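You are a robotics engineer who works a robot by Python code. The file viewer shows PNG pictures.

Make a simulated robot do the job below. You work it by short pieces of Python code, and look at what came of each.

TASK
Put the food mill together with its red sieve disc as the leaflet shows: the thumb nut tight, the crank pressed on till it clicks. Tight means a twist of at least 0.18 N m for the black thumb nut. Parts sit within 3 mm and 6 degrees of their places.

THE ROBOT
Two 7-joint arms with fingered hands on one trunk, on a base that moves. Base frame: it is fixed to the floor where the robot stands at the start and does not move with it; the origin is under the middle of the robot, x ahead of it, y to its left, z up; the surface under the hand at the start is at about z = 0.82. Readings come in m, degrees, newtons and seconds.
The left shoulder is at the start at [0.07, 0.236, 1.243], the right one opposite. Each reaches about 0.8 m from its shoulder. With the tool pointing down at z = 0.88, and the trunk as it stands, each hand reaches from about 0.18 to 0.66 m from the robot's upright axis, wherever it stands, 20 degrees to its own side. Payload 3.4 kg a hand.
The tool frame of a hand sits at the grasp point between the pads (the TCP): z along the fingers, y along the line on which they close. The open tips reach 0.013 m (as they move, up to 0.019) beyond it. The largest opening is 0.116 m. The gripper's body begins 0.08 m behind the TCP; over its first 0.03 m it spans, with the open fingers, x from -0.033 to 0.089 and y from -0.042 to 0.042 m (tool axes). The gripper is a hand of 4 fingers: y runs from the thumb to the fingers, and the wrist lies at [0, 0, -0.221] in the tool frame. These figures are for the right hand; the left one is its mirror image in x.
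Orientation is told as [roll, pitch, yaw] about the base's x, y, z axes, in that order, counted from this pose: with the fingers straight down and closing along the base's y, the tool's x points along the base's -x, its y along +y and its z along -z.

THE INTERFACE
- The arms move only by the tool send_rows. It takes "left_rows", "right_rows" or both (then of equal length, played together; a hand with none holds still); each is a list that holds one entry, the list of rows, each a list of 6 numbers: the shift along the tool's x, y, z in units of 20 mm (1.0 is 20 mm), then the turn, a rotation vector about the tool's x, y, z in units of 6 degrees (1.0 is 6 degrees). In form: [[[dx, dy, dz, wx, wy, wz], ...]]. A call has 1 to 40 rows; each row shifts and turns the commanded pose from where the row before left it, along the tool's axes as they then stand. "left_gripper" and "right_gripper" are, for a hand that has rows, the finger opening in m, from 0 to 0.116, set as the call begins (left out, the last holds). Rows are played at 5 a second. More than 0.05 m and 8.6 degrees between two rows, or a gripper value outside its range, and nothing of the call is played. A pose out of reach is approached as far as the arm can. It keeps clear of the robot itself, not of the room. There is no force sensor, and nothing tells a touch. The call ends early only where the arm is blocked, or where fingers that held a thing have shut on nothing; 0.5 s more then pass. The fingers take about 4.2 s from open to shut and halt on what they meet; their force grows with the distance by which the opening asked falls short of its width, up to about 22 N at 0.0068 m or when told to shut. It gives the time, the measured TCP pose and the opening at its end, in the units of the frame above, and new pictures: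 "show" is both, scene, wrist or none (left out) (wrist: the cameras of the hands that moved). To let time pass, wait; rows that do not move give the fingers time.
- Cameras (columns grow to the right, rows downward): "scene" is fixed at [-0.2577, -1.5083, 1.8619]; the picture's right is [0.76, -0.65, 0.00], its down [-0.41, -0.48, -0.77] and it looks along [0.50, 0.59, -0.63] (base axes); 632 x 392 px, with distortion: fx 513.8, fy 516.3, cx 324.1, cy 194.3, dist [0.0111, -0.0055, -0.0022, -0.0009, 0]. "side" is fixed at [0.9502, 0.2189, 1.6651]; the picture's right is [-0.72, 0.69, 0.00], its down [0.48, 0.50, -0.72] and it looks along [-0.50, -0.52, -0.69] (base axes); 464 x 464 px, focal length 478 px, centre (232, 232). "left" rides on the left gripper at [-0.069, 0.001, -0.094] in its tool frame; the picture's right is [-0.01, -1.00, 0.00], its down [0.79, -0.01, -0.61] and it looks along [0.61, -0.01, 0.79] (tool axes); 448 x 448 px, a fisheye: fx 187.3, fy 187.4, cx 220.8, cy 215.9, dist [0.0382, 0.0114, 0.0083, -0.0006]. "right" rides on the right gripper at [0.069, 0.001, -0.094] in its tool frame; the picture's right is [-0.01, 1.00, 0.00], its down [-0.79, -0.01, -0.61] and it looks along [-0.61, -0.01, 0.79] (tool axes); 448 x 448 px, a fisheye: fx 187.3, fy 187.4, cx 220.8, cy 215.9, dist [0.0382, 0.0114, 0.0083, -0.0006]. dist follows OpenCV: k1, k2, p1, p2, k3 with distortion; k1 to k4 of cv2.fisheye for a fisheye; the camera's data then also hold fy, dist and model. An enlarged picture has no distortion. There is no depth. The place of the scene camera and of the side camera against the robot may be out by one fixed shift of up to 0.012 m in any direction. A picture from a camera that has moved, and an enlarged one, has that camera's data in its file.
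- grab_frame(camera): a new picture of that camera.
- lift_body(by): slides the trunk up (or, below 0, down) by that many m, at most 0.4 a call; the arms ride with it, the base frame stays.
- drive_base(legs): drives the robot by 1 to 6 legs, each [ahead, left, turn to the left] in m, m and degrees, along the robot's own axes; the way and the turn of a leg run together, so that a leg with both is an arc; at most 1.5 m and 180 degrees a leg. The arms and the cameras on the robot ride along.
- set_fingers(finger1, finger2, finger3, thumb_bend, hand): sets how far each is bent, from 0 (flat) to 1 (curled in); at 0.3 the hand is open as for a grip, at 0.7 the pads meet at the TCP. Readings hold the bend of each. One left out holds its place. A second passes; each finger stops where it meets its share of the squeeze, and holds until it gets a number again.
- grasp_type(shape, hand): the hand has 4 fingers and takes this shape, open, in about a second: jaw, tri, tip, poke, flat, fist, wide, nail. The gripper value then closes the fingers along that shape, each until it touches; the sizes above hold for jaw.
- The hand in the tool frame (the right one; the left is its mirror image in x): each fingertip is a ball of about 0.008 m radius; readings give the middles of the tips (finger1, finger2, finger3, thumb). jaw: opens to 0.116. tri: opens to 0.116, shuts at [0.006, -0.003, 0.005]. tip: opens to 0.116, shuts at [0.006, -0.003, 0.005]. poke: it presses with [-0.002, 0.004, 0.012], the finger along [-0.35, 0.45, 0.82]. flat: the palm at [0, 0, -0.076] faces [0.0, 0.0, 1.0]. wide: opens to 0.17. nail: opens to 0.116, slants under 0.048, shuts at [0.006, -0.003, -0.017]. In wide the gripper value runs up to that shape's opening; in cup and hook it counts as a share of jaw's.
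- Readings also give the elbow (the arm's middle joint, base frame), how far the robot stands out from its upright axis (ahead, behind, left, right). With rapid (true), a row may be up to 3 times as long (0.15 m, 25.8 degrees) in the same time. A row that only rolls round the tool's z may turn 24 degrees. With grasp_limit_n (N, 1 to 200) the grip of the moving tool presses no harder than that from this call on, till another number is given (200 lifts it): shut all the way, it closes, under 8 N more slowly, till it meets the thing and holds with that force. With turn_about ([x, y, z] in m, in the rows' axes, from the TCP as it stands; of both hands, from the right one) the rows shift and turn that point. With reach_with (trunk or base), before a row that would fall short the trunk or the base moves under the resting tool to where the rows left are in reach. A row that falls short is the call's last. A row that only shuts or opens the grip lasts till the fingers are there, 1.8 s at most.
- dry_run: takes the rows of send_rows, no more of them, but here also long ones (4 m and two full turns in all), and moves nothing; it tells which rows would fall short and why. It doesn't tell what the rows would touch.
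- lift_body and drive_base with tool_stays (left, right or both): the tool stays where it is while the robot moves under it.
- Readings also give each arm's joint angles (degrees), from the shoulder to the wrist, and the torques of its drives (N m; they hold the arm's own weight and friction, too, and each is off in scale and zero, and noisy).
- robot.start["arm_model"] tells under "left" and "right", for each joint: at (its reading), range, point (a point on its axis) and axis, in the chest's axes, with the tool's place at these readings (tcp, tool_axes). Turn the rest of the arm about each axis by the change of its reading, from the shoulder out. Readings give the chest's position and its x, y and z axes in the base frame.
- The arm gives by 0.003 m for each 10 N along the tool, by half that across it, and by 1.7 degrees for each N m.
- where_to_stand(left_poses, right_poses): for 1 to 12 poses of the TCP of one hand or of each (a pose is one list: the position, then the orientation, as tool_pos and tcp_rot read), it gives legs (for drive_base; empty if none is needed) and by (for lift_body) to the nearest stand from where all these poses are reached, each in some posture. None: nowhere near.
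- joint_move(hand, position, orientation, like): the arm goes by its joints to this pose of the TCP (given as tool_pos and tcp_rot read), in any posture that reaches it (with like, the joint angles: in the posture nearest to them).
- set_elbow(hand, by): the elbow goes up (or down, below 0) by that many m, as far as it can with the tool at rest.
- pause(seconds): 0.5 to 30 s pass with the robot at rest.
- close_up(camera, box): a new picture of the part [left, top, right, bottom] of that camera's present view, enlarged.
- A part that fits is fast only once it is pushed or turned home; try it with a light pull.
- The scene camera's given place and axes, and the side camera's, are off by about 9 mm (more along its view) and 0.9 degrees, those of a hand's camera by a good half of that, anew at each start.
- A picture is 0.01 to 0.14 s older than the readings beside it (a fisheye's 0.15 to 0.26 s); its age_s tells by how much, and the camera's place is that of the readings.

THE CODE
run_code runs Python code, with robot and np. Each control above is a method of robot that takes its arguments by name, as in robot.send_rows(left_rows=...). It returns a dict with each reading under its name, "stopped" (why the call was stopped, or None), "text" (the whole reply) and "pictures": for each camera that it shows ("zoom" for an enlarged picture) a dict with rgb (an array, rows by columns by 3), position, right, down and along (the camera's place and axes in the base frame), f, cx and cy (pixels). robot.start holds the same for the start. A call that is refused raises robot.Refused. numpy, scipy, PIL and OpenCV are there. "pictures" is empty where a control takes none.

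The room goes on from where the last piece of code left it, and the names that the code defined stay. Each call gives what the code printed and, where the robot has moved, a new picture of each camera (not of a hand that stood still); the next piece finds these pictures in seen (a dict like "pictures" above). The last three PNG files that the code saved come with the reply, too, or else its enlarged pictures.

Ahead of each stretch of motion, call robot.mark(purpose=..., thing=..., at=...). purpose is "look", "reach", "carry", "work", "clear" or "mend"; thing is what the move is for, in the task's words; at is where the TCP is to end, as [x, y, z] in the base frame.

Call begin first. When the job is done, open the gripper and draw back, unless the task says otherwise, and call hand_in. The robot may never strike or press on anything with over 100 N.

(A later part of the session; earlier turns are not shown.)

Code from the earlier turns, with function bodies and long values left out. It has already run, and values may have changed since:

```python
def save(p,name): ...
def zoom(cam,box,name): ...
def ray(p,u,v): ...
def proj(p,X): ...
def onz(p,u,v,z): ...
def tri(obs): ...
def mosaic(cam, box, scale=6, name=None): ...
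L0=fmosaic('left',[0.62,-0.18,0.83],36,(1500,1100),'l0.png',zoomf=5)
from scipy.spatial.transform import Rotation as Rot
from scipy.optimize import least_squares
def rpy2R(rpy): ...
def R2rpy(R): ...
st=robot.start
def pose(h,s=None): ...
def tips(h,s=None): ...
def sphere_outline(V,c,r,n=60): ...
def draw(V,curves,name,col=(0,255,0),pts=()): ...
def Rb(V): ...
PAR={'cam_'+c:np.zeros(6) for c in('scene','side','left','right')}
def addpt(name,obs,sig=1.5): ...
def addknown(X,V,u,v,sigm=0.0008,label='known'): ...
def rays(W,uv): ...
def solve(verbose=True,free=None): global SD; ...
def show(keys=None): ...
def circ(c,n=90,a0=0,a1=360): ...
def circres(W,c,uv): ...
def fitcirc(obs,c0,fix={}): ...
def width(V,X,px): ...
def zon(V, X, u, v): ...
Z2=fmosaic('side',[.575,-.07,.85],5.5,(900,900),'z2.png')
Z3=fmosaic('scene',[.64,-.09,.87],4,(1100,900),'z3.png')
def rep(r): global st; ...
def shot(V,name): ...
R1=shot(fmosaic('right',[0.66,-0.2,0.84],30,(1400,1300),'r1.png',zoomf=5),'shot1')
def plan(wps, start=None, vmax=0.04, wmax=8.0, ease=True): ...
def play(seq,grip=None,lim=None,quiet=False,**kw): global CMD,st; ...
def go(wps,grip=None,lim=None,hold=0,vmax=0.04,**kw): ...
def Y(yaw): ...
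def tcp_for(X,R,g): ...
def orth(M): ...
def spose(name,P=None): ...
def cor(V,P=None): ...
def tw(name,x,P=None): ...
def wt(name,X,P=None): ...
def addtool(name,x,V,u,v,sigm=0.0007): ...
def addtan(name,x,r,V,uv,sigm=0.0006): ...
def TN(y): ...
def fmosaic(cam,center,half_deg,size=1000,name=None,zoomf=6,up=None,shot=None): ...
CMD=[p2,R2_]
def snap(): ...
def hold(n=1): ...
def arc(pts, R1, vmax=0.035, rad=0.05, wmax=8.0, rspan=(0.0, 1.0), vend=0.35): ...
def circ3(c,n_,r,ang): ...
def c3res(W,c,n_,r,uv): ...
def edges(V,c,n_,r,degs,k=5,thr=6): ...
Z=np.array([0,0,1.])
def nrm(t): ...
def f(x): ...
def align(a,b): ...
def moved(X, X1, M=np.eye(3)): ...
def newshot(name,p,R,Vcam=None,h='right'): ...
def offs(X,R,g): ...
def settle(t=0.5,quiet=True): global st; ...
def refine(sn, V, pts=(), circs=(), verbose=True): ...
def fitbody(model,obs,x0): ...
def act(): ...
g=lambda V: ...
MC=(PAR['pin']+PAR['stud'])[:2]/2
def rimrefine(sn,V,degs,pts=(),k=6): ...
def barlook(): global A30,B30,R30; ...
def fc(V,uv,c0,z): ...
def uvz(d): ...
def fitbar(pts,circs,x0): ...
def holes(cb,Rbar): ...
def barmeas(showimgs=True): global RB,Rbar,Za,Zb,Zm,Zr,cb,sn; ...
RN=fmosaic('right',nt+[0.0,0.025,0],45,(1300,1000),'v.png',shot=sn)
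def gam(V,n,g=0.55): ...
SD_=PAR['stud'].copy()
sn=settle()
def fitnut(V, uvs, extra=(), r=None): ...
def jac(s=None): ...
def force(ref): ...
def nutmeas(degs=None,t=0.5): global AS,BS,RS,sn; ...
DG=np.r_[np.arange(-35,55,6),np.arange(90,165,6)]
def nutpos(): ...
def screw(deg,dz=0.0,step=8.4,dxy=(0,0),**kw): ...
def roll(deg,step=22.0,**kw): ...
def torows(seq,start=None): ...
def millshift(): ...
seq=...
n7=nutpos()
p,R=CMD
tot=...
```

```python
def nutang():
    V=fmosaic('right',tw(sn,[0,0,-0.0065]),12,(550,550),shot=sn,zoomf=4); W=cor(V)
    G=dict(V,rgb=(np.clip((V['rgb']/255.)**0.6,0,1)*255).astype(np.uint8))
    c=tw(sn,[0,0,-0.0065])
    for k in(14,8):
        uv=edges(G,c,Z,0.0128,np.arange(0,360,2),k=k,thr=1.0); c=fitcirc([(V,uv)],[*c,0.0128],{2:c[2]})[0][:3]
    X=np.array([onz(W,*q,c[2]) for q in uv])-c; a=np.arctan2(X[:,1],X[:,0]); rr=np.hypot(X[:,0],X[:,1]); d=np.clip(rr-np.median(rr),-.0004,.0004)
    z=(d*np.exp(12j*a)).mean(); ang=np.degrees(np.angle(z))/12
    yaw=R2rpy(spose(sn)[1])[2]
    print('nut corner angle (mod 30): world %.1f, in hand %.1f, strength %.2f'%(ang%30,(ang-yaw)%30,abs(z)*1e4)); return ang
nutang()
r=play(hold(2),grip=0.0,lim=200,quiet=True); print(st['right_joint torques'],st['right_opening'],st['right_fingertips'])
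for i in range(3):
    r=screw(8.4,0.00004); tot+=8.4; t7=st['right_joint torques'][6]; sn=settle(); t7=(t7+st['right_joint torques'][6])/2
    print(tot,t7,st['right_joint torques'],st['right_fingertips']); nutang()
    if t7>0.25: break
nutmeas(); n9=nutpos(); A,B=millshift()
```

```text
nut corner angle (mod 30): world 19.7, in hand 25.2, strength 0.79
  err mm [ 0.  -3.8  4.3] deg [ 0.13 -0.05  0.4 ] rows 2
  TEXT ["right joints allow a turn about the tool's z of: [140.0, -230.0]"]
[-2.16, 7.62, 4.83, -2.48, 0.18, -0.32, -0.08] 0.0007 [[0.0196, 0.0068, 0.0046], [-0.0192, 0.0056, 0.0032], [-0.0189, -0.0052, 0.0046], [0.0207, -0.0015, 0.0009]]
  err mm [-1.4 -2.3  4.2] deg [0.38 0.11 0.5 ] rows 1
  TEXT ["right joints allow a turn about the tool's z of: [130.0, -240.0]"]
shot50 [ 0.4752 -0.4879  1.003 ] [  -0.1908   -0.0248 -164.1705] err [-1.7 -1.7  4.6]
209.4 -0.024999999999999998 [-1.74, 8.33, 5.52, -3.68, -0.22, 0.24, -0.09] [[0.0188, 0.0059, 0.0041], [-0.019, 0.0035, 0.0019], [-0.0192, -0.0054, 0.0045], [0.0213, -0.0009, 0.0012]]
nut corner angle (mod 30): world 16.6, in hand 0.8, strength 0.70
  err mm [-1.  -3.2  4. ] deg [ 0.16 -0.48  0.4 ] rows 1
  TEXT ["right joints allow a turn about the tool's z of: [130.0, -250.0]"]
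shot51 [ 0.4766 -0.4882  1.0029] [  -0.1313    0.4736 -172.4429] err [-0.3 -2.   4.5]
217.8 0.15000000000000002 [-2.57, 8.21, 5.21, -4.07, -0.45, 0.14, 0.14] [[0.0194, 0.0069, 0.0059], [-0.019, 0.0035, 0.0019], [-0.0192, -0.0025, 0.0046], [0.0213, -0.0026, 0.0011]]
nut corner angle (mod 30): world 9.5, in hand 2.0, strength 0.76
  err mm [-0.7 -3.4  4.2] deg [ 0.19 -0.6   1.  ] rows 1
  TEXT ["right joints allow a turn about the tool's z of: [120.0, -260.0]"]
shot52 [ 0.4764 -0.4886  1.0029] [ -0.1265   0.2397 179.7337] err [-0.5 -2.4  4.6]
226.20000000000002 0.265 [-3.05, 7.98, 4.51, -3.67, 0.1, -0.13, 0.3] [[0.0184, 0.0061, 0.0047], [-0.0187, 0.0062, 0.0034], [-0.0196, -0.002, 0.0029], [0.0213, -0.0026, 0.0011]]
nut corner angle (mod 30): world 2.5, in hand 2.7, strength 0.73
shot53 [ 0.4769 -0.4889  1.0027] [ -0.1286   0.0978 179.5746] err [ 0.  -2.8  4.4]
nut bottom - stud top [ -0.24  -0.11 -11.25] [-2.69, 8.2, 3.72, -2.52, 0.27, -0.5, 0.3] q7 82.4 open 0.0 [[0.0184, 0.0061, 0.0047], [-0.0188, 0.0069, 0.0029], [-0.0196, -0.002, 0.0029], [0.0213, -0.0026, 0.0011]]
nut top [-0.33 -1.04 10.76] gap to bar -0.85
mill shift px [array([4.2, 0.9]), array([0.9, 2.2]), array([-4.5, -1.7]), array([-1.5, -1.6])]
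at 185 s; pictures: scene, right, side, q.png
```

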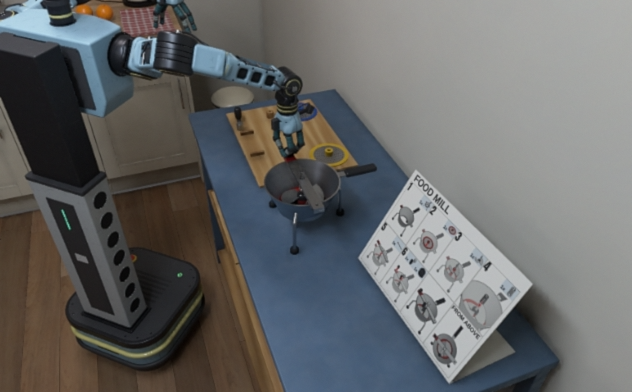

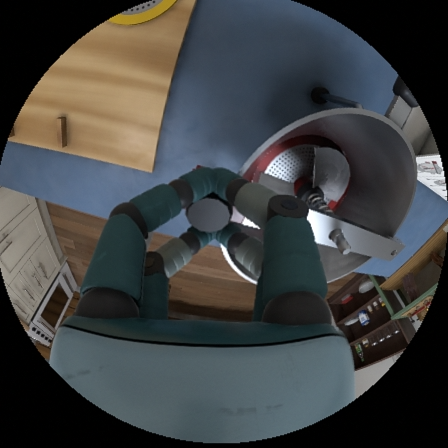

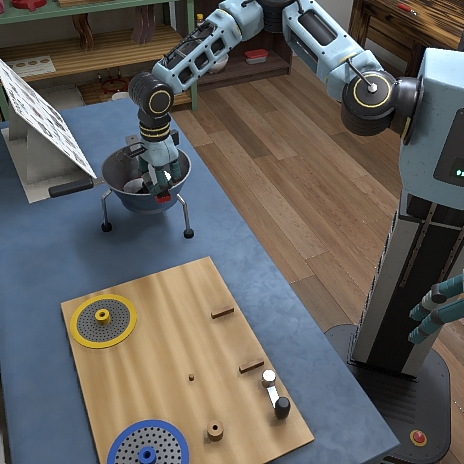

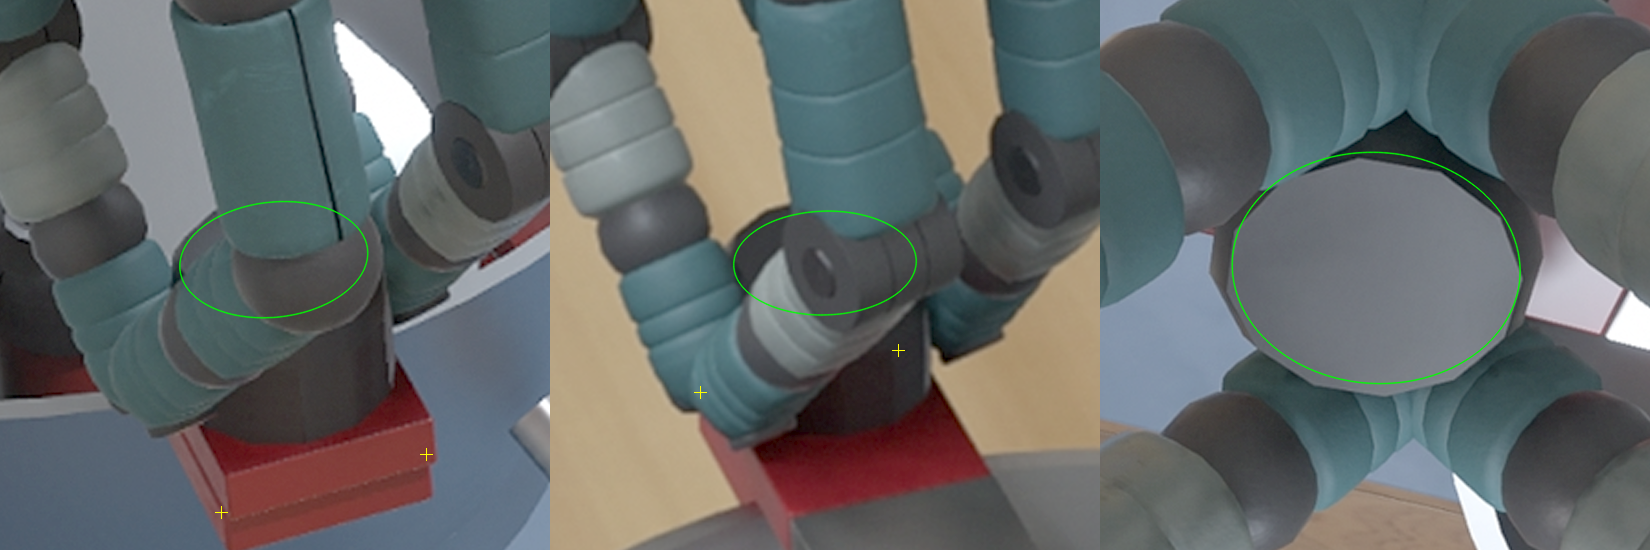

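```python
p,R=CMD
robot.mark(purpose='clear',thing='black thumb nut',at=[float(p[0]),float(p[1]),1.045])
r=play(hold(1),grip=0.024,quiet=True); print(st['right_joint torques'])
r=play(arc([p+[0,0,0.042]],R,vmax=0.02))
sn=settle()
RT=fmosaic('right',[0.457,-0.545,0.99],50,(1300,900),'v.png',shot=sn); gam(RT,'v.png',0.7)
A54,B54=millshift(); save(A54,'a.png'); save(B54,'b.png')
W=cor(RT); G=dict(RT,rgb=(np.clip((RT['rgb']/255.)**0.6,0,1)*255).astype(np.uint8))
NV=fmosaic('right',[*SD_[:2],1.009],9,(600,600),shot=sn,zoomf=6); G=dict(NV,rgb=(np.clip((NV['rgb']/255.)**0.6,0,1)*255).astype(np.uint8))
c=np.array([*SD_[:2],1.009])
for k in(16,8):
    uv=edges(G,c,Z,0.0128,np.arange(0,360,2),k=k,thr=1.0); c=fitcirc([(NV,uv)],[*c,0.0128],{2:c[2]})[0][:3]
X=np.array([onz(cor(NV),*q,c[2]) for q in uv])-c; a=np.arctan2(X[:,1],X[:,0]); rr=np.hypot(X[:,0],X[:,1]); z=(np.clip(rr-np.median(rr),-.0004,.0004)*np.exp(12j*a)).mean(); print('corner angle',np.degrees(np.angle(z))/12%30,abs(z)*1e4)
```

```text
err mm [-1.3 -2.   4.7] deg [ 0.19 -0.3   0.1 ] rows 1
  TEXT ["right joints allow a turn about the tool's z of: [120.0, -260.0]"]
[-2.81, 6.98, 4.74, -2.8, 0.04, -0.04, -0.06]
stopped None t 187.9
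  right_tool_pos [0.4774, -0.4886, 1.0445]
  right_tcp_rot [-0.2, 0.2, 179.0]
  right_opening 0.0248
  right_shape tri
  right_bend [0.62, 0.62, 0.61, 0.61]
  right_fingertips [[0.0193, 0.0202, 0.0042], [-0.0193, 0.019, 0.0045], [-0.0187, -0.0197, 0.0056], [0.0188, -0.0201, 0.0043]]
  right_joint angles [51.8, 139.7, -79.9, 103.9, 115.3, -68.5, 82.0]
  right_joint torques [-3.08, 7.59, 4.96, -2.95, 0.14, -0.06, -0.07]
  right_elbow [0.1949, -0.4152, 1.3655]
  chest position [0.0524, 0.0001, 1.2428]
  err mm [ 0.5 -2.4  4.2] deg [ 0.2 -0.2  0.2] rows 4
  TEXT ["right joints allow a turn about the tool's z of: [120.0, -260.0]"]
shot54 [ 0.4766 -0.4884  1.0447] [ -0.229    0.2059 178.8192] err [-0.3 -2.3  4.4]
mill shift px [array([38.8, 12.1]), array([170.9, 775.2]), array([-4.6, -1.7]), array([-0.8, -0.7])]
corner angle 2.1922753041412464 0.752504815249095
at 188 s; pictures: scene, right, side, v.png, a.png, b.png
```

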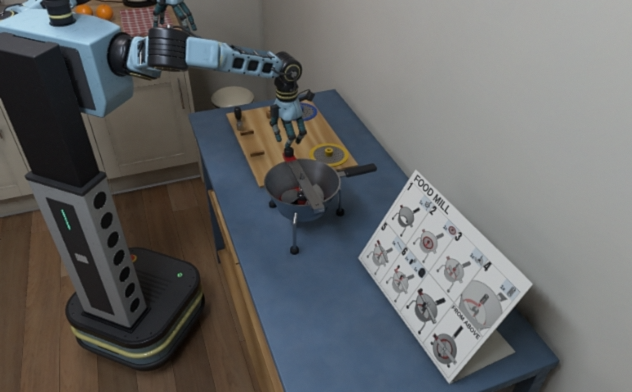

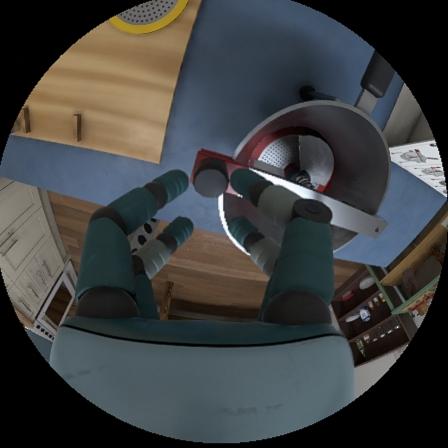

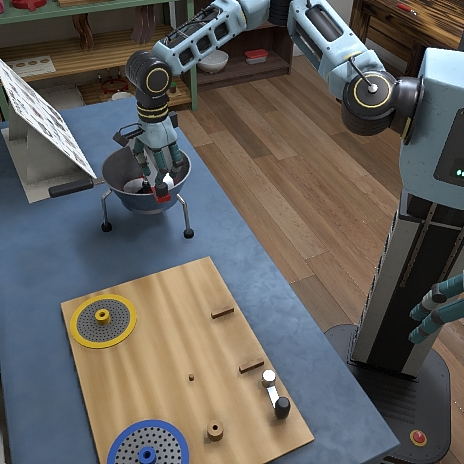

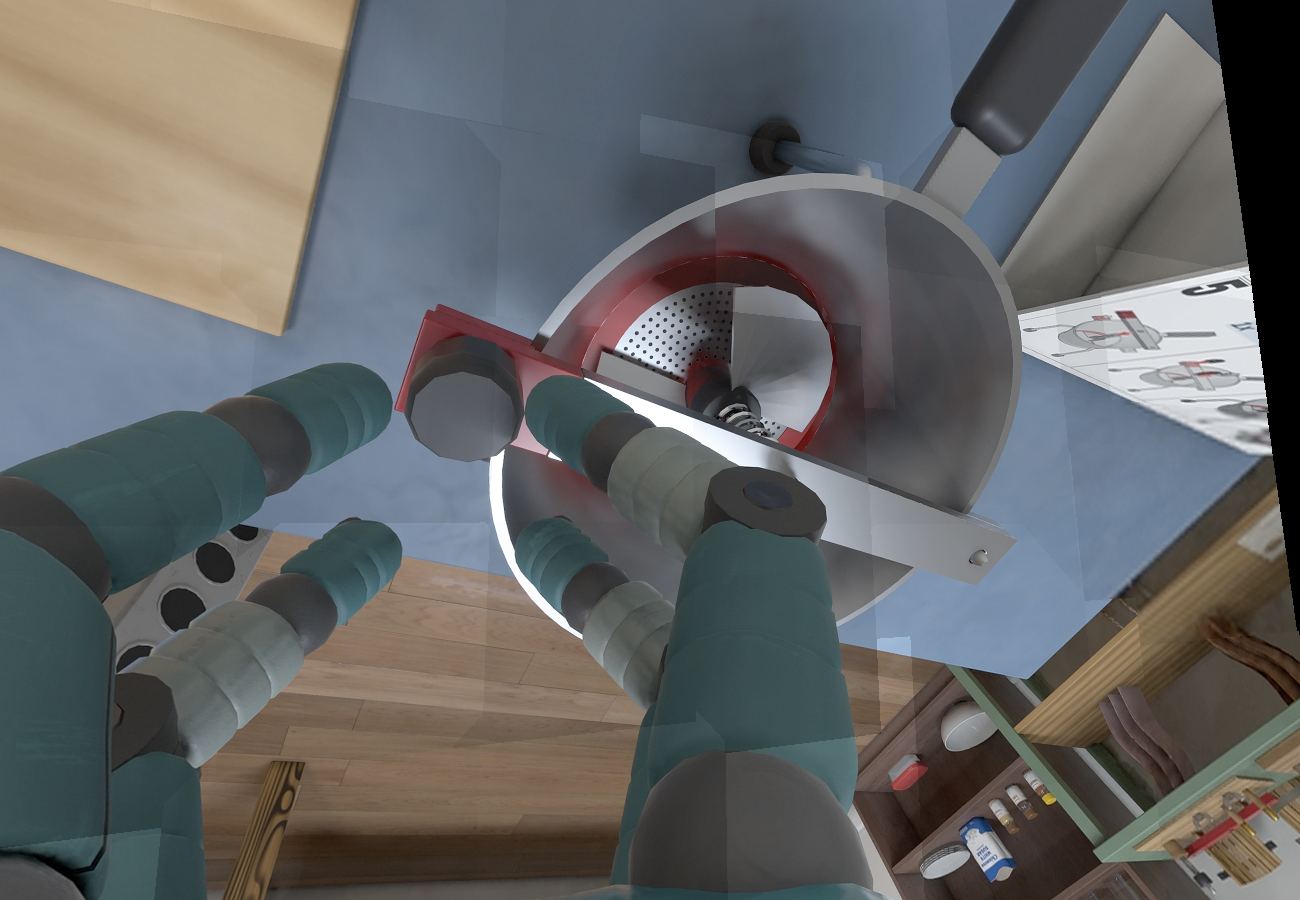

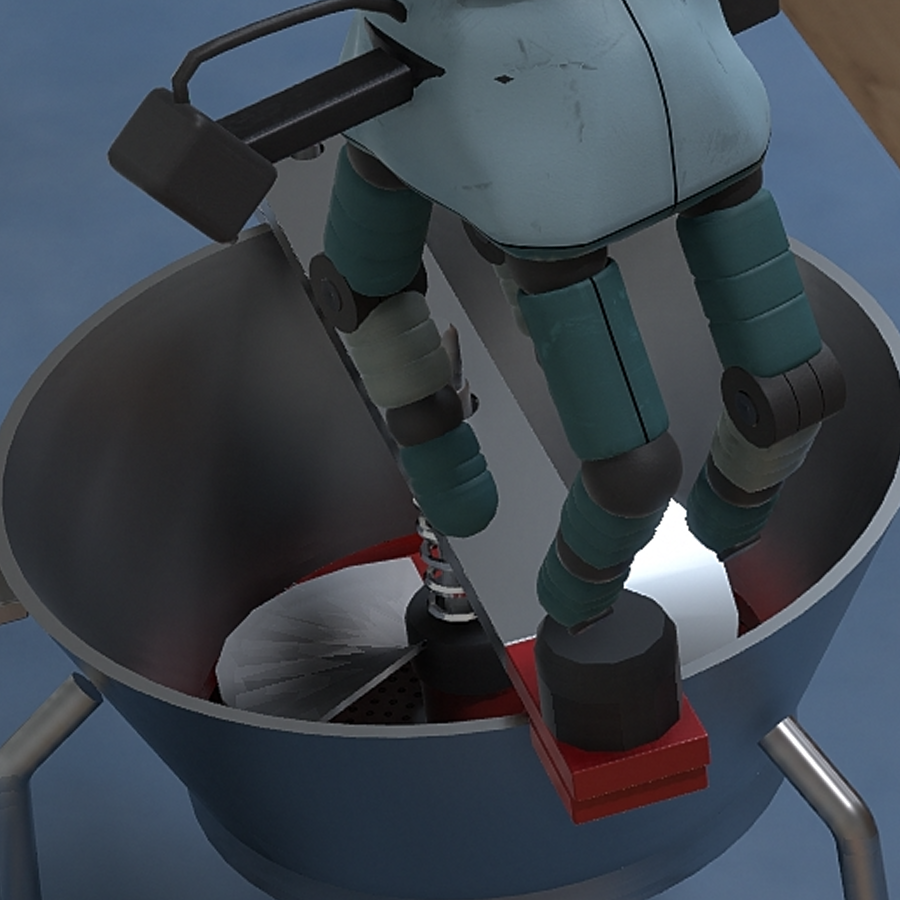

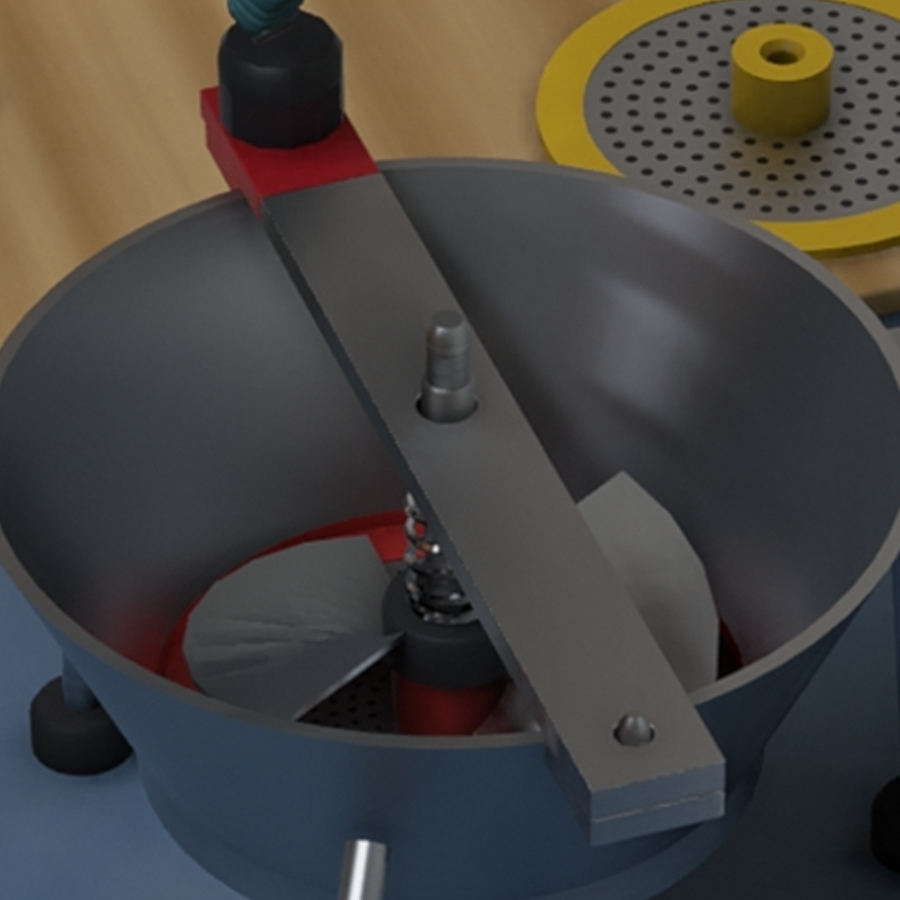

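```python
ch=PAR['crankhub']; kn=PAR['crankknob']
# arm direction from its edges
for V,pts in((RN,[(952,425),(1080,455),(952,482),(1062,506)]),(R1,[(1092,643),(1137,708),(1062,655),(1112,732)])):
    X=[onz(cor(V),*q,0.836) for q in pts]; print([np.degrees(np.arctan2(*(b-a)[1::-1])) for a,b in((X[0],X[1]),(X[2],X[3]))])
print(np.degrees(np.arctan2(*(kn-ch)[1::-1])))
print(tri([(cor(Z2),486,581),(cor(L0),421,562)]),tri([(cor(Z2),417,602),(cor(L0),447,534)]))
yc=np.degrees(np.arctan2(*(kn-ch)[1::-1]))
CMD[0]=CMD[0]+np.array([0,-0.001,0.003])   # bookkeeping: the commanded pose has drifted by this much
Rg=Y(yc-180); tg=np.array([ch[0],ch[1],0.852]); e=np.array([0.0,-0.001,0.0015])
robot.mark(purpose='reach',thing='crank',at=tg.tolist())
seq=arc([[0.52,-0.30,1.03],tg+[-0.003,-0.015,0.11],tg+[0,0,0.06]-e,tg+[0,0,0.026]-e],Rg,vmax=0.045,rad=0.04,rspan=(0.0,0.85))
print(robot.dry_run(right_rows=[torows(seq)])['text'])
r=play(seq)
sn=settle()
RC=fmosaic('right',(ch+kn)/2-[0,0,0.02],45,(1100,1100),'v.png',shot=sn)
ks=('crankhub','crankknob','bd3','bd1')
draw(RC,[proj(cor(RC),circ([*ch,0.0105])),proj(cor(RC),circ([*ch[:2],0.8297,0.013]))],'v.png',pts=proj(cor(RC),np.array([PAR[k] for k in ks]))); print(proj(cor(RC),np.array([PAR[k] for k in ks])))
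A55=fmosaic('side',[*MC,1.0],1.5,(700,700),'a.png',zoomf=8); B55=fmosaic('scene',[*MC,1.0],1.2,(700,700),'b.png',zoomf=8)
```

```text
[np.float64(62.07559986310582), np.float64(61.74211279565725)]
[np.float64(64.57810374250161), np.float64(62.70533276847264)]
62.9969381115436
(array([ 0.5687, -0.0473,  0.8346]), [0.0002787129726508144, 0.0002787129726508048]) (array([ 0.5823, -0.0537,  0.8349]), [0.0001374377378478873, 0.00013743773784794438])
every row is in reach
right fingertips at the last pose, as now bent (base frame): [[0.593, -0.053, 0.874], [0.576, -0.087, 0.874], [0.541, -0.069, 0.874], [0.557, -0.036, 0.875]]
stopped None t 192.8
  right_tool_pos [0.567, -0.0601, 0.8781]
  right_tcp_rot [0.1, 0.4, -116.8]
  right_opening 0.0247
  right_shape tri
  right_bend [0.62, 0.62, 0.61, 0.61]
  right_fingertips [[0.019, 0.0196, 0.0042], [-0.0193, 0.019, 0.0045], [-0.0187, -0.0197, 0.0056], [0.0188, -0.0201, 0.0043]]
  right_joint angles [37.4, 64.4, -54.2, 109.2, 66.2, -83.8, 94.8]
  right_joint torques [7.41, 5.61, 5.05, 2.19, -0.03, 0.11, -0.06]
  right_elbow [0.4276, -0.3314, 1.1418]
  chest position [0.0548, 0.0006, 1.2424]
  err mm [-2.   0.7  1.6] deg [ 0.31 -0.27  0.2 ] rows 19
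  TEXT ["right joints allow a turn about the tool's z of: [80.0, -270.0]"]
shot55 [ 0.5663 -0.0608  0.8776] [   0.0382    0.3749 -116.8776] err [-2.7  0.   1.1]
[[ 553.2594  691.8437]
 [ 540.7348  405.437 ]
 [ 364.9831  166.3859]
 [ 628.9146 1354.9256]]
at 193 s; pictures: scene, right, side, v.png, a.png, b.png
```

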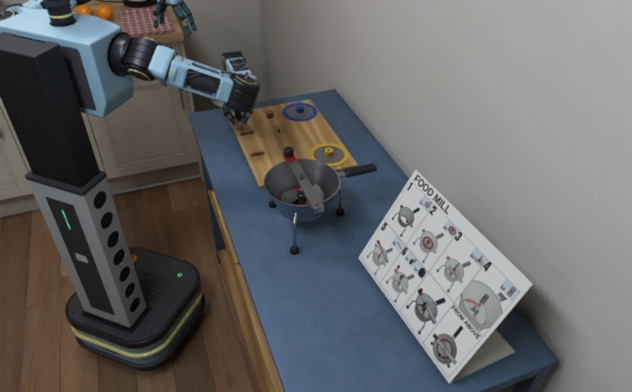

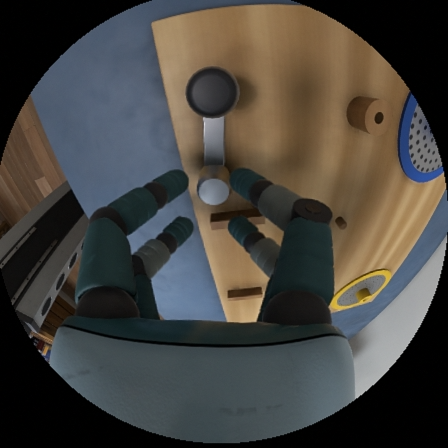

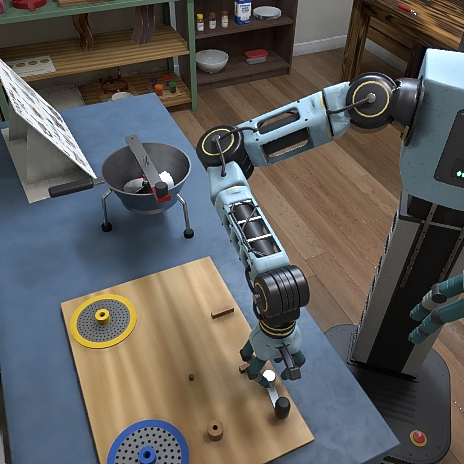

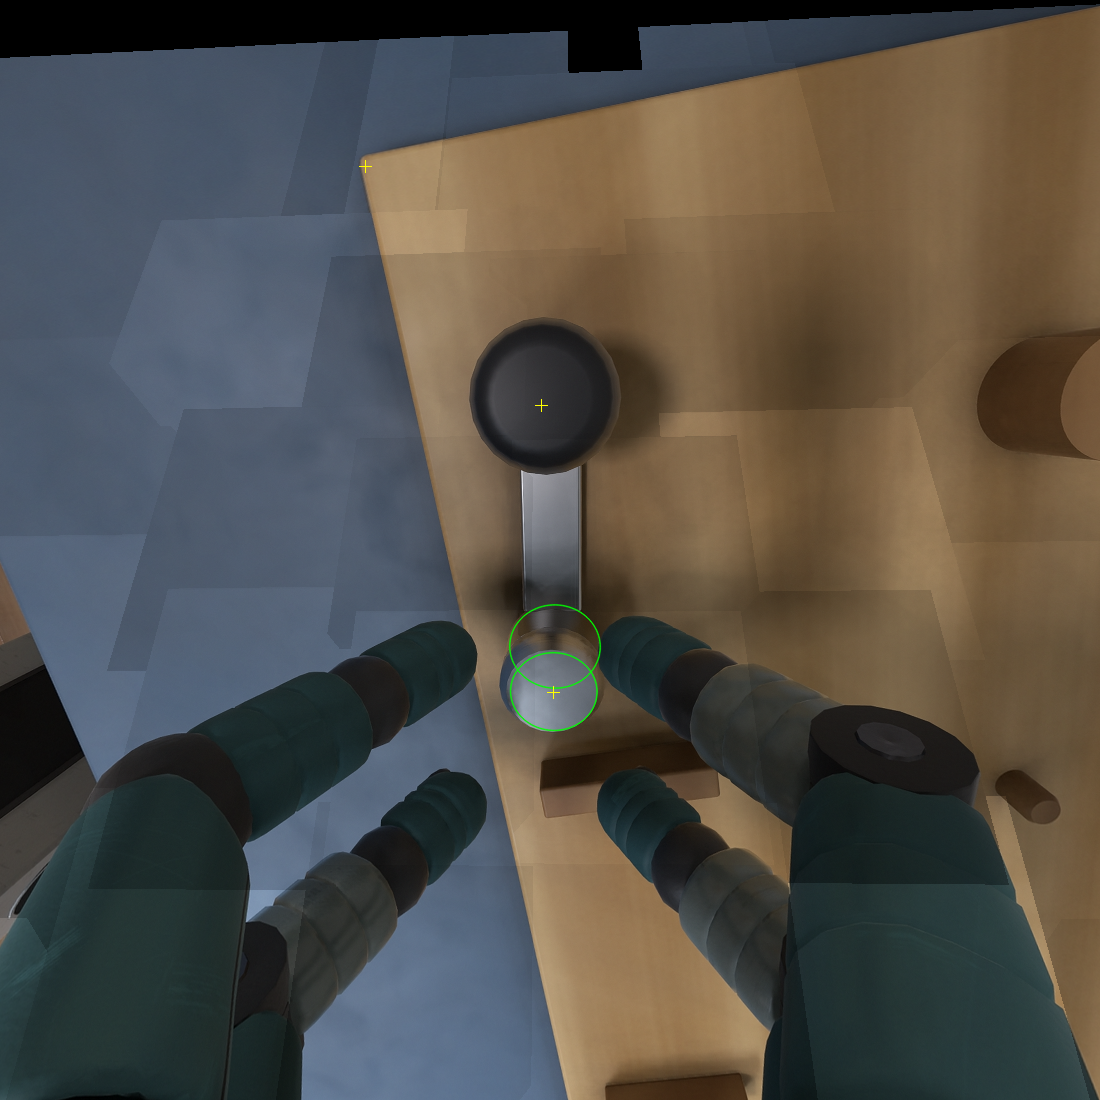

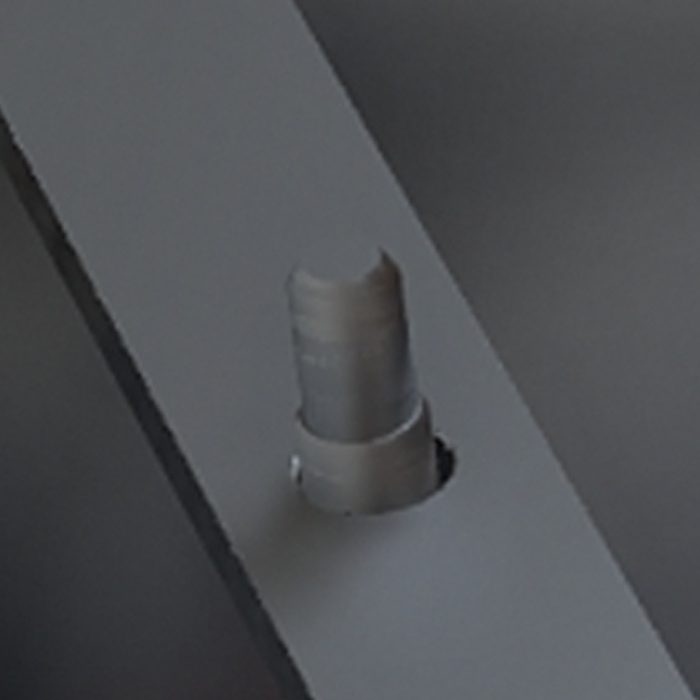

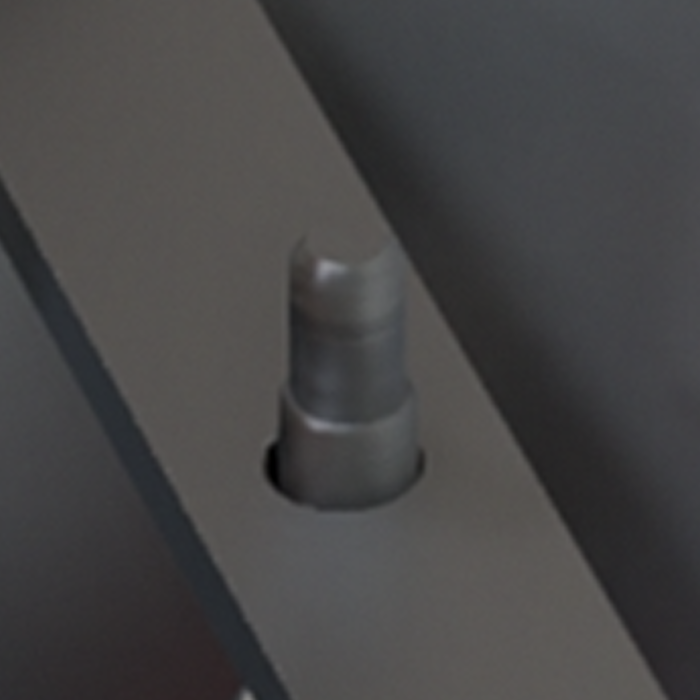

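```python
SH2,e_=tri([(cor(A55),342,258),(cor(B55),346,240)]); print(SH2,e_)
print(fitcirc([(A55,[(296,420),(340,443),(390,435),(428,405)]),(B55,[(282,398),(310,422),(347,429),(385,422),(413,398)])],[*SH2[:2],0.994,0.006],{3:0.0058}))
ch2=onz(cor(RC),553.5,690.5,ch[2]); kn2=onz(cor(RC),545,396,0.872); print(ch2,kn2,wt(sn,ch2),wt(sn,kn2))
yc=np.degrees(np.arctan2(*(kn2-ch2)[1::-1])); print(yc); Rg=Y(yc-180)
q,Q=moved(tw(sn,[0,0,0]),[ch2[0],ch2[1],0.8513],Rg@spose(sn)[1].T)
r=go([(q+[0,0,0.018],Q,0.01),(q,Q,0.006)],quiet=True); print(st['right_joint torques'])
r=play(hold(3),grip=0.0,lim=12,quiet=True)
sn=settle(quiet=False)
V=fmosaic('right',tw(sn,[0.03,0,0.0]),22,(700,1000),'v.png',shot=sn); gam(V,'v.png',0.7)
A=fmosaic('side',ch+[0.01,0.02,0],4.5,(800,800),'a.png')
```

```text
[ 0.4385 -0.6008  1.0107] [0.00015846283841922977, 0.00015846283841927647]
(array([ 0.4384, -0.6011,  0.9949,  0.0058]), np.float64(1.3642717433194957))
[ 0.5692 -0.0615  0.8551] [ 0.6008 -0.0005  0.872 ] [0.0005 0.0029 0.0225] [0.0693 0.0035 0.006 ]
62.61858829391932
  err mm [-1.6 -0.1  1.9] deg [ 0.05 -0.07  0.41] rows 4
  TEXT ["right joints allow a turn about the tool's z of: [80.0, -270.0]"]
[7.68, 5.05, 4.69, 2.15, -0.04, 0.1, -0.05]
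  err mm [-1.6 -0.3  1.7] deg [ 0.05 -0.07  0.41] rows 3
  TEXT ["right joints allow a turn about the tool's z of: [80.0, -270.0]"]
stopped None t 197.4
  right_tool_pos [0.5702, -0.0617, 0.8519]
  right_tcp_rot [0.0, -0.3, -117.1]
  right_opening 0.0
  right_shape tri
  right_bend [0.71, 0.72, 0.72, 0.71]
  right_fingertips [[0.019, 0.0066, 0.0038], [-0.0185, 0.0031, 0.0037], [-0.0193, -0.0036, 0.0052], [0.0186, -0.0062, 0.0046]]
  right_joint angles [36.2, 62.0, -55.5, 105.2, 63.9, -81.8, 93.7]
  right_joint torques [8.18, 4.9, 5.05, 1.95, 0.0, 0.03, -0.07]
  right_elbow [0.4275, -0.3255, 1.1315]
  chest position [0.0548, 0.0006, 1.2424]
shot56 [ 0.5708 -0.0614  0.8516] [   0.0065   -0.2663 -117.0895] err [-1.1  0.1  1.4]
at 197 s; pictures: scene, right, side, v.png, a.png
```

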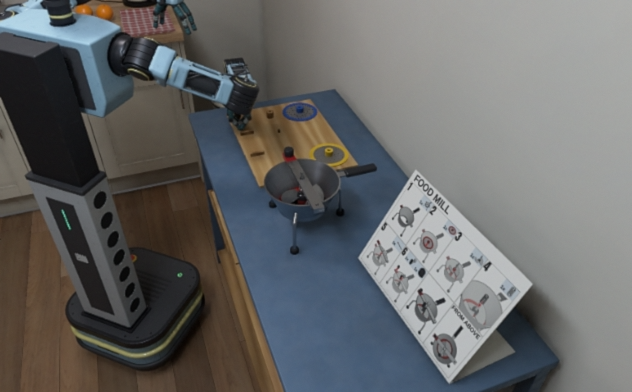

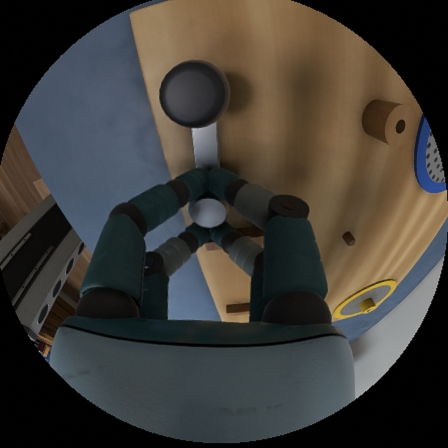

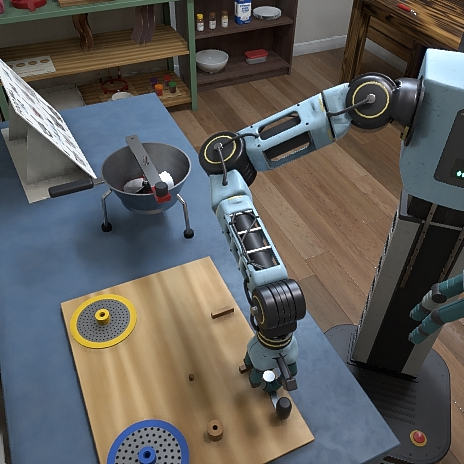

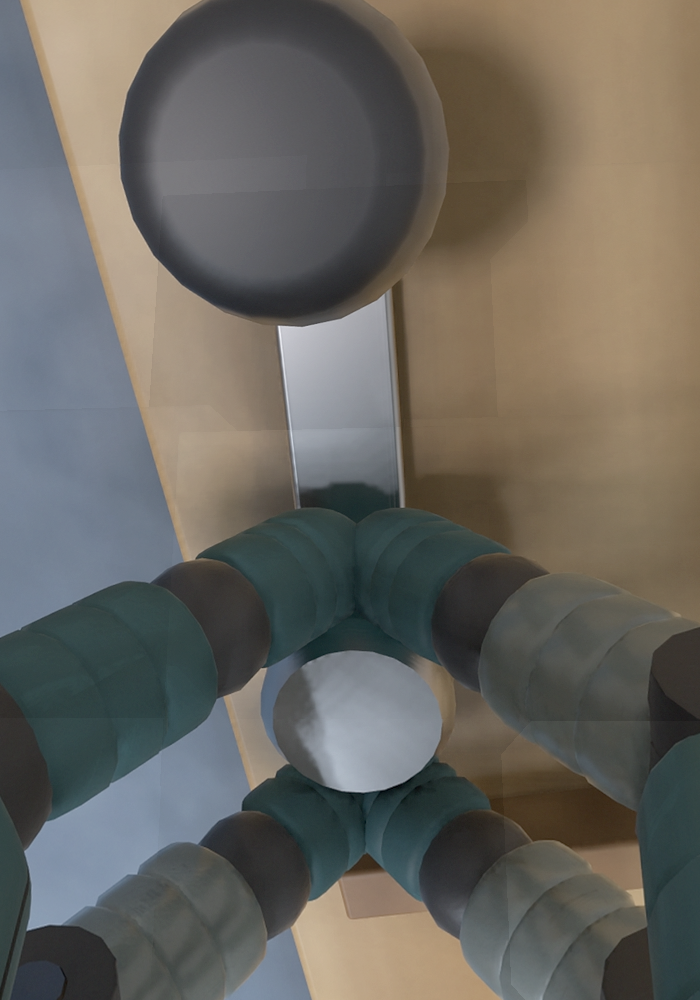

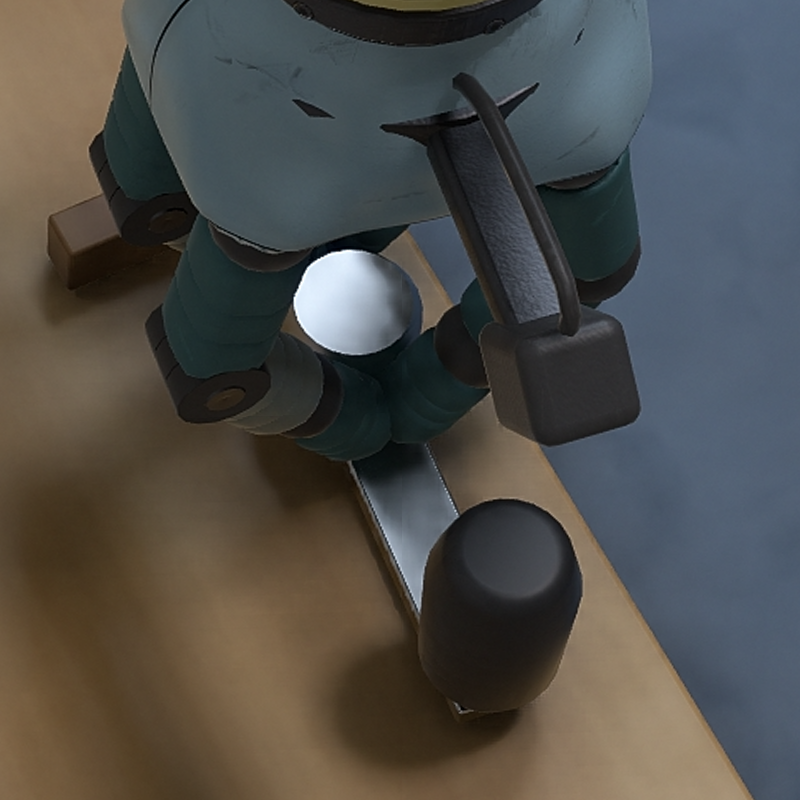

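```python
robot.mark(purpose='carry',thing='crank',at=[float(SH2[0]),float(SH2[1]),1.017])
p,R=CMD
r=go([(p+[0,0,0.008],R,0.004),(p+[0,0,0.03],R,0.008)],quiet=True)
sn=settle(quiet=False)
V=fmosaic('right',tw(sn,[0.04,0,0.0]),22,(700,1100),'v.png',shot=sn); gam(V,'v.png',0.7)
A=fmosaic('side',ch+[0.01,0.02,0.03],4.5,(800,800),'a.png')
Lf=fmosaic('left',ch+[0.01,0.02,0.02],9,(800,800),'l.png',up=[0,0,1],zoomf=8)
```

```text
err mm [-2.5 -1.2  2.9] deg [ 0.   -0.16  0.41] rows 5
  TEXT ["right joints allow a turn about the tool's z of: [80.0, -270.0]"]
stopped None t 199.6
  right_tool_pos [0.5694, -0.0627, 0.8831]
  right_tcp_rot [0.0, -0.4, -117.1]
  right_opening 0.0
  right_shape tri
  right_bend [0.71, 0.72, 0.72, 0.72]
  right_fingertips [[0.0183, 0.0051, 0.0044], [-0.0185, 0.0031, 0.0037], [-0.0193, -0.0036, 0.0052], [0.0186, -0.0062, 0.0046]]
  right_joint angles [37.9, 63.8, -53.6, 108.7, 66.5, -85.5, 94.8]
  right_joint torques [8.37, 4.8, 5.33, 2.12, 0.07, -0.01, -0.08]
  right_elbow [0.426, -0.3289, 1.1436]
  chest position [0.0549, 0.0006, 1.2424]
shot57 [ 0.5694 -0.0617  0.8832] [  -0.0025   -0.3149 -117.2049] err [-2.4 -0.2  3. ]
at 200 s; pictures: scene, right, side, v.png, a.png, l.png
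```

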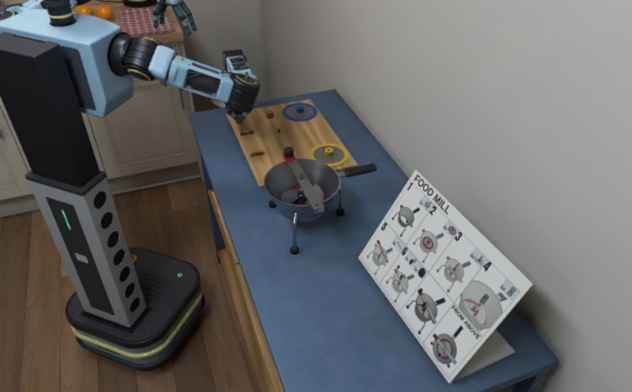

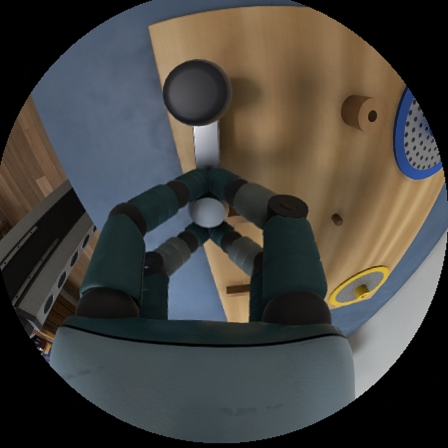

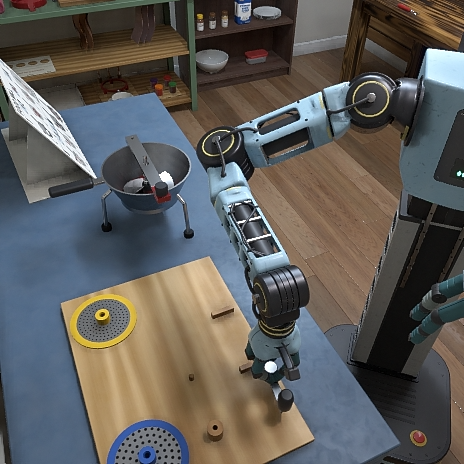

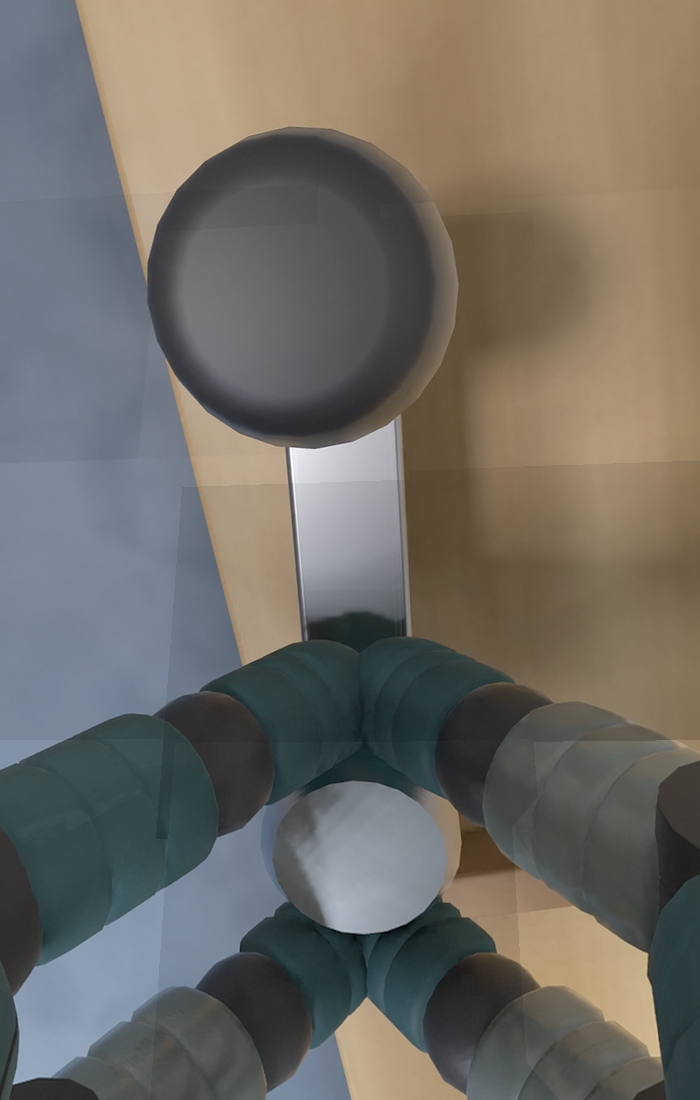

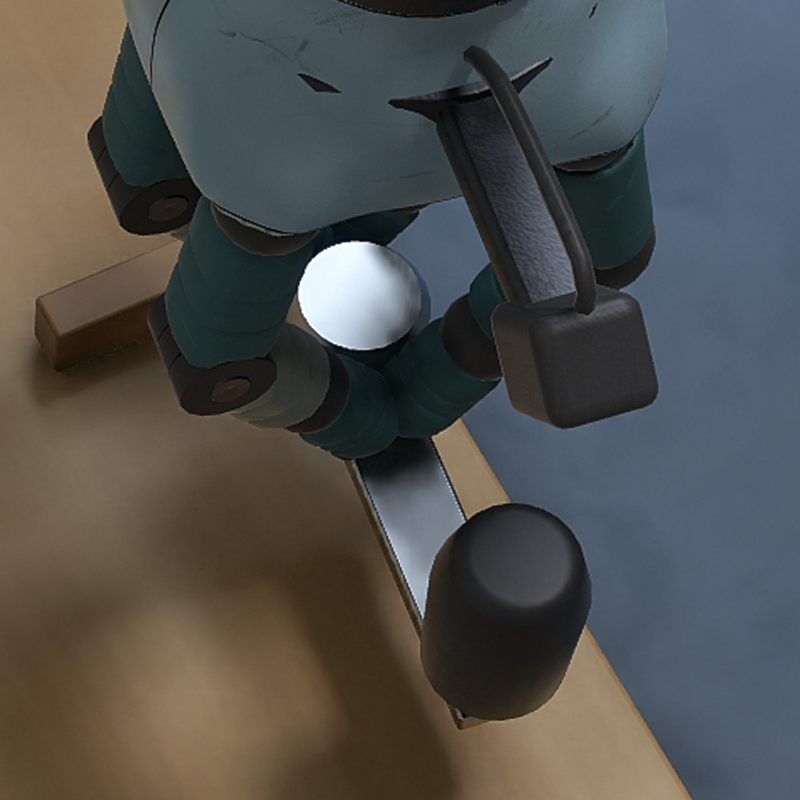

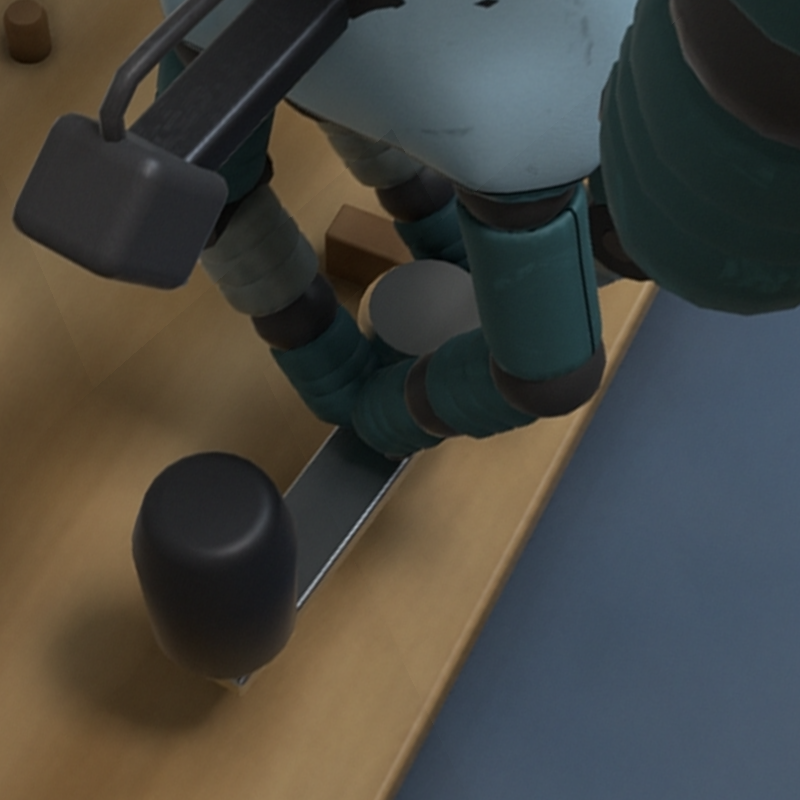

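```python
kt,e_=tri([(cor(Z2),569,717),(cor(RC),543.5,397)]); ht,e2=tri([(cor(Z2),438.5,486),(cor(RC),553.5,690.5)]); print(kt,ht,e_,e2)
Rc0=Rot.from_euler('z',np.degrees(np.arctan2(*(kt-ht)[1::-1])),degrees=True).as_matrix(); KT=Rc0.T@(kt-ht); print(KT)
print([Rc0.T@(onz(cor(RC),*q,0.8348)-ht) for q in[(521.5,475),(524.5,605),(582,472),(581,605)]])
print(zon(Z3,kt,197,360),width(Z3,kt,109))
kc,_=fitcirc([(RC,[(470,396),(620,396),(545,317.5),(545,474)])],[*kt[:2],0.87,0.0135],{2:ht[2]+0.014}); print(Rc0.T@(kc[:3]-ht),kc[3])
def lineres(W,a,b,uv):
    A_,B_=proj(W,np.array([a,b])); t=(B_-A_)/np.linalg.norm(B_-A_); d=np.array(uv,float)-A_; return d[:,0]*t[1]-d[:,1]*t[0]
def fitcrank(obs,x0):
    def f(x):
        R=Rot.from_rotvec(x[3:]).as_matrix(); T=lambda v:x[:3]+R@np.array(v); out=[]
        for V,kind,uv,s in obs:
            W=cor(V)
            if kind=='hub': out.append((proj(W,T([0,0,0]))[0]-uv)/s)
            elif kind=='knobtop': out.append((proj(W,T(KT))[0]-uv)/s)
            elif kind=='hubcirc': out.append(c3res(W,T([0,0,0]),R[:,2],0.0105,uv)/s)
            elif kind=='hubbot': out.append(c3res(W,T([0,0,-0.0255]),R[:,2],0.013,uv)/s)
            elif kind=='knobcirc': out.append(c3res(W,T([KT[0],0,0.014]),R[:,2],kc[3],uv)/s)
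            elif kind in('armL','armR'):
                y=0.0078*(1 if kind=='armL' else -1); out.append(lineres(W,T([0.02,y,-0.0204]),T([0.06,y,-0.0204]),uv)/s)
        return np.concatenate(out)
    s=least_squares(f,x0,x_scale=0.001,loss='soft_l1',f_scale=2); print(s.fun.round(1)); return s.x[:3],Rot.from_rotvec(s.x[3:]).as_matrix()
cc,Rc=fitcrank([(V,'hubcirc',[(273,857),(447,857),(360,781),(360,934)],1.5),(V,'knobcirc',[(147,290),(459,288),(303,126),(303,448)],2),(V,'knobtop',(285,288),4),(V,'armR',[(286,450),(302,635)],1.5),(V,'armL',[(402,420),(412,630)],1.5),(A,'hub',(360,295),2),(A,'knobtop',(521,556),3)],[*ht[:2],0.886,0,0,1.09])
print(cc,Rot.from_matrix(Rc).as_euler('xyz',degrees=True),wt(sn,cc))
```

```text
[ 0.6008 -0.0009  0.883 ] [ 0.569  -0.0617  0.8551] [0.0001180294411057251, 0.00011802944110575102] [0.00026432551415428527, 0.0002643255141543561]
[ 0.0686 -0.      0.0279]
[array([ 0.05  ,  0.0076, -0.0203]), array([ 0.0147,  0.0079, -0.0203]), array([ 0.0505, -0.0078, -0.0203]), array([ 0.0146, -0.0075, -0.0203])]
(np.float64(0.8667), array([-0.0003,  0.0002])) 0.02760055600197342
[0.0685 0.0003 0.014 ] 0.013962586920844301
[ -2.5  -2.9  -3.1  -2.   -1.3  -1.7   0.3  -1.   -0.2  -0.2  73.4  70.1 -82.5 -76.   -0.5  -1.   -1.2  -0.5]
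[ 0.5688 -0.0613  0.8865] [ 0.6631  2.2077 64.0708] [ 0.     -0.0008 -0.0034]
at 200 s; pictures: none, as the robot has not moved
```

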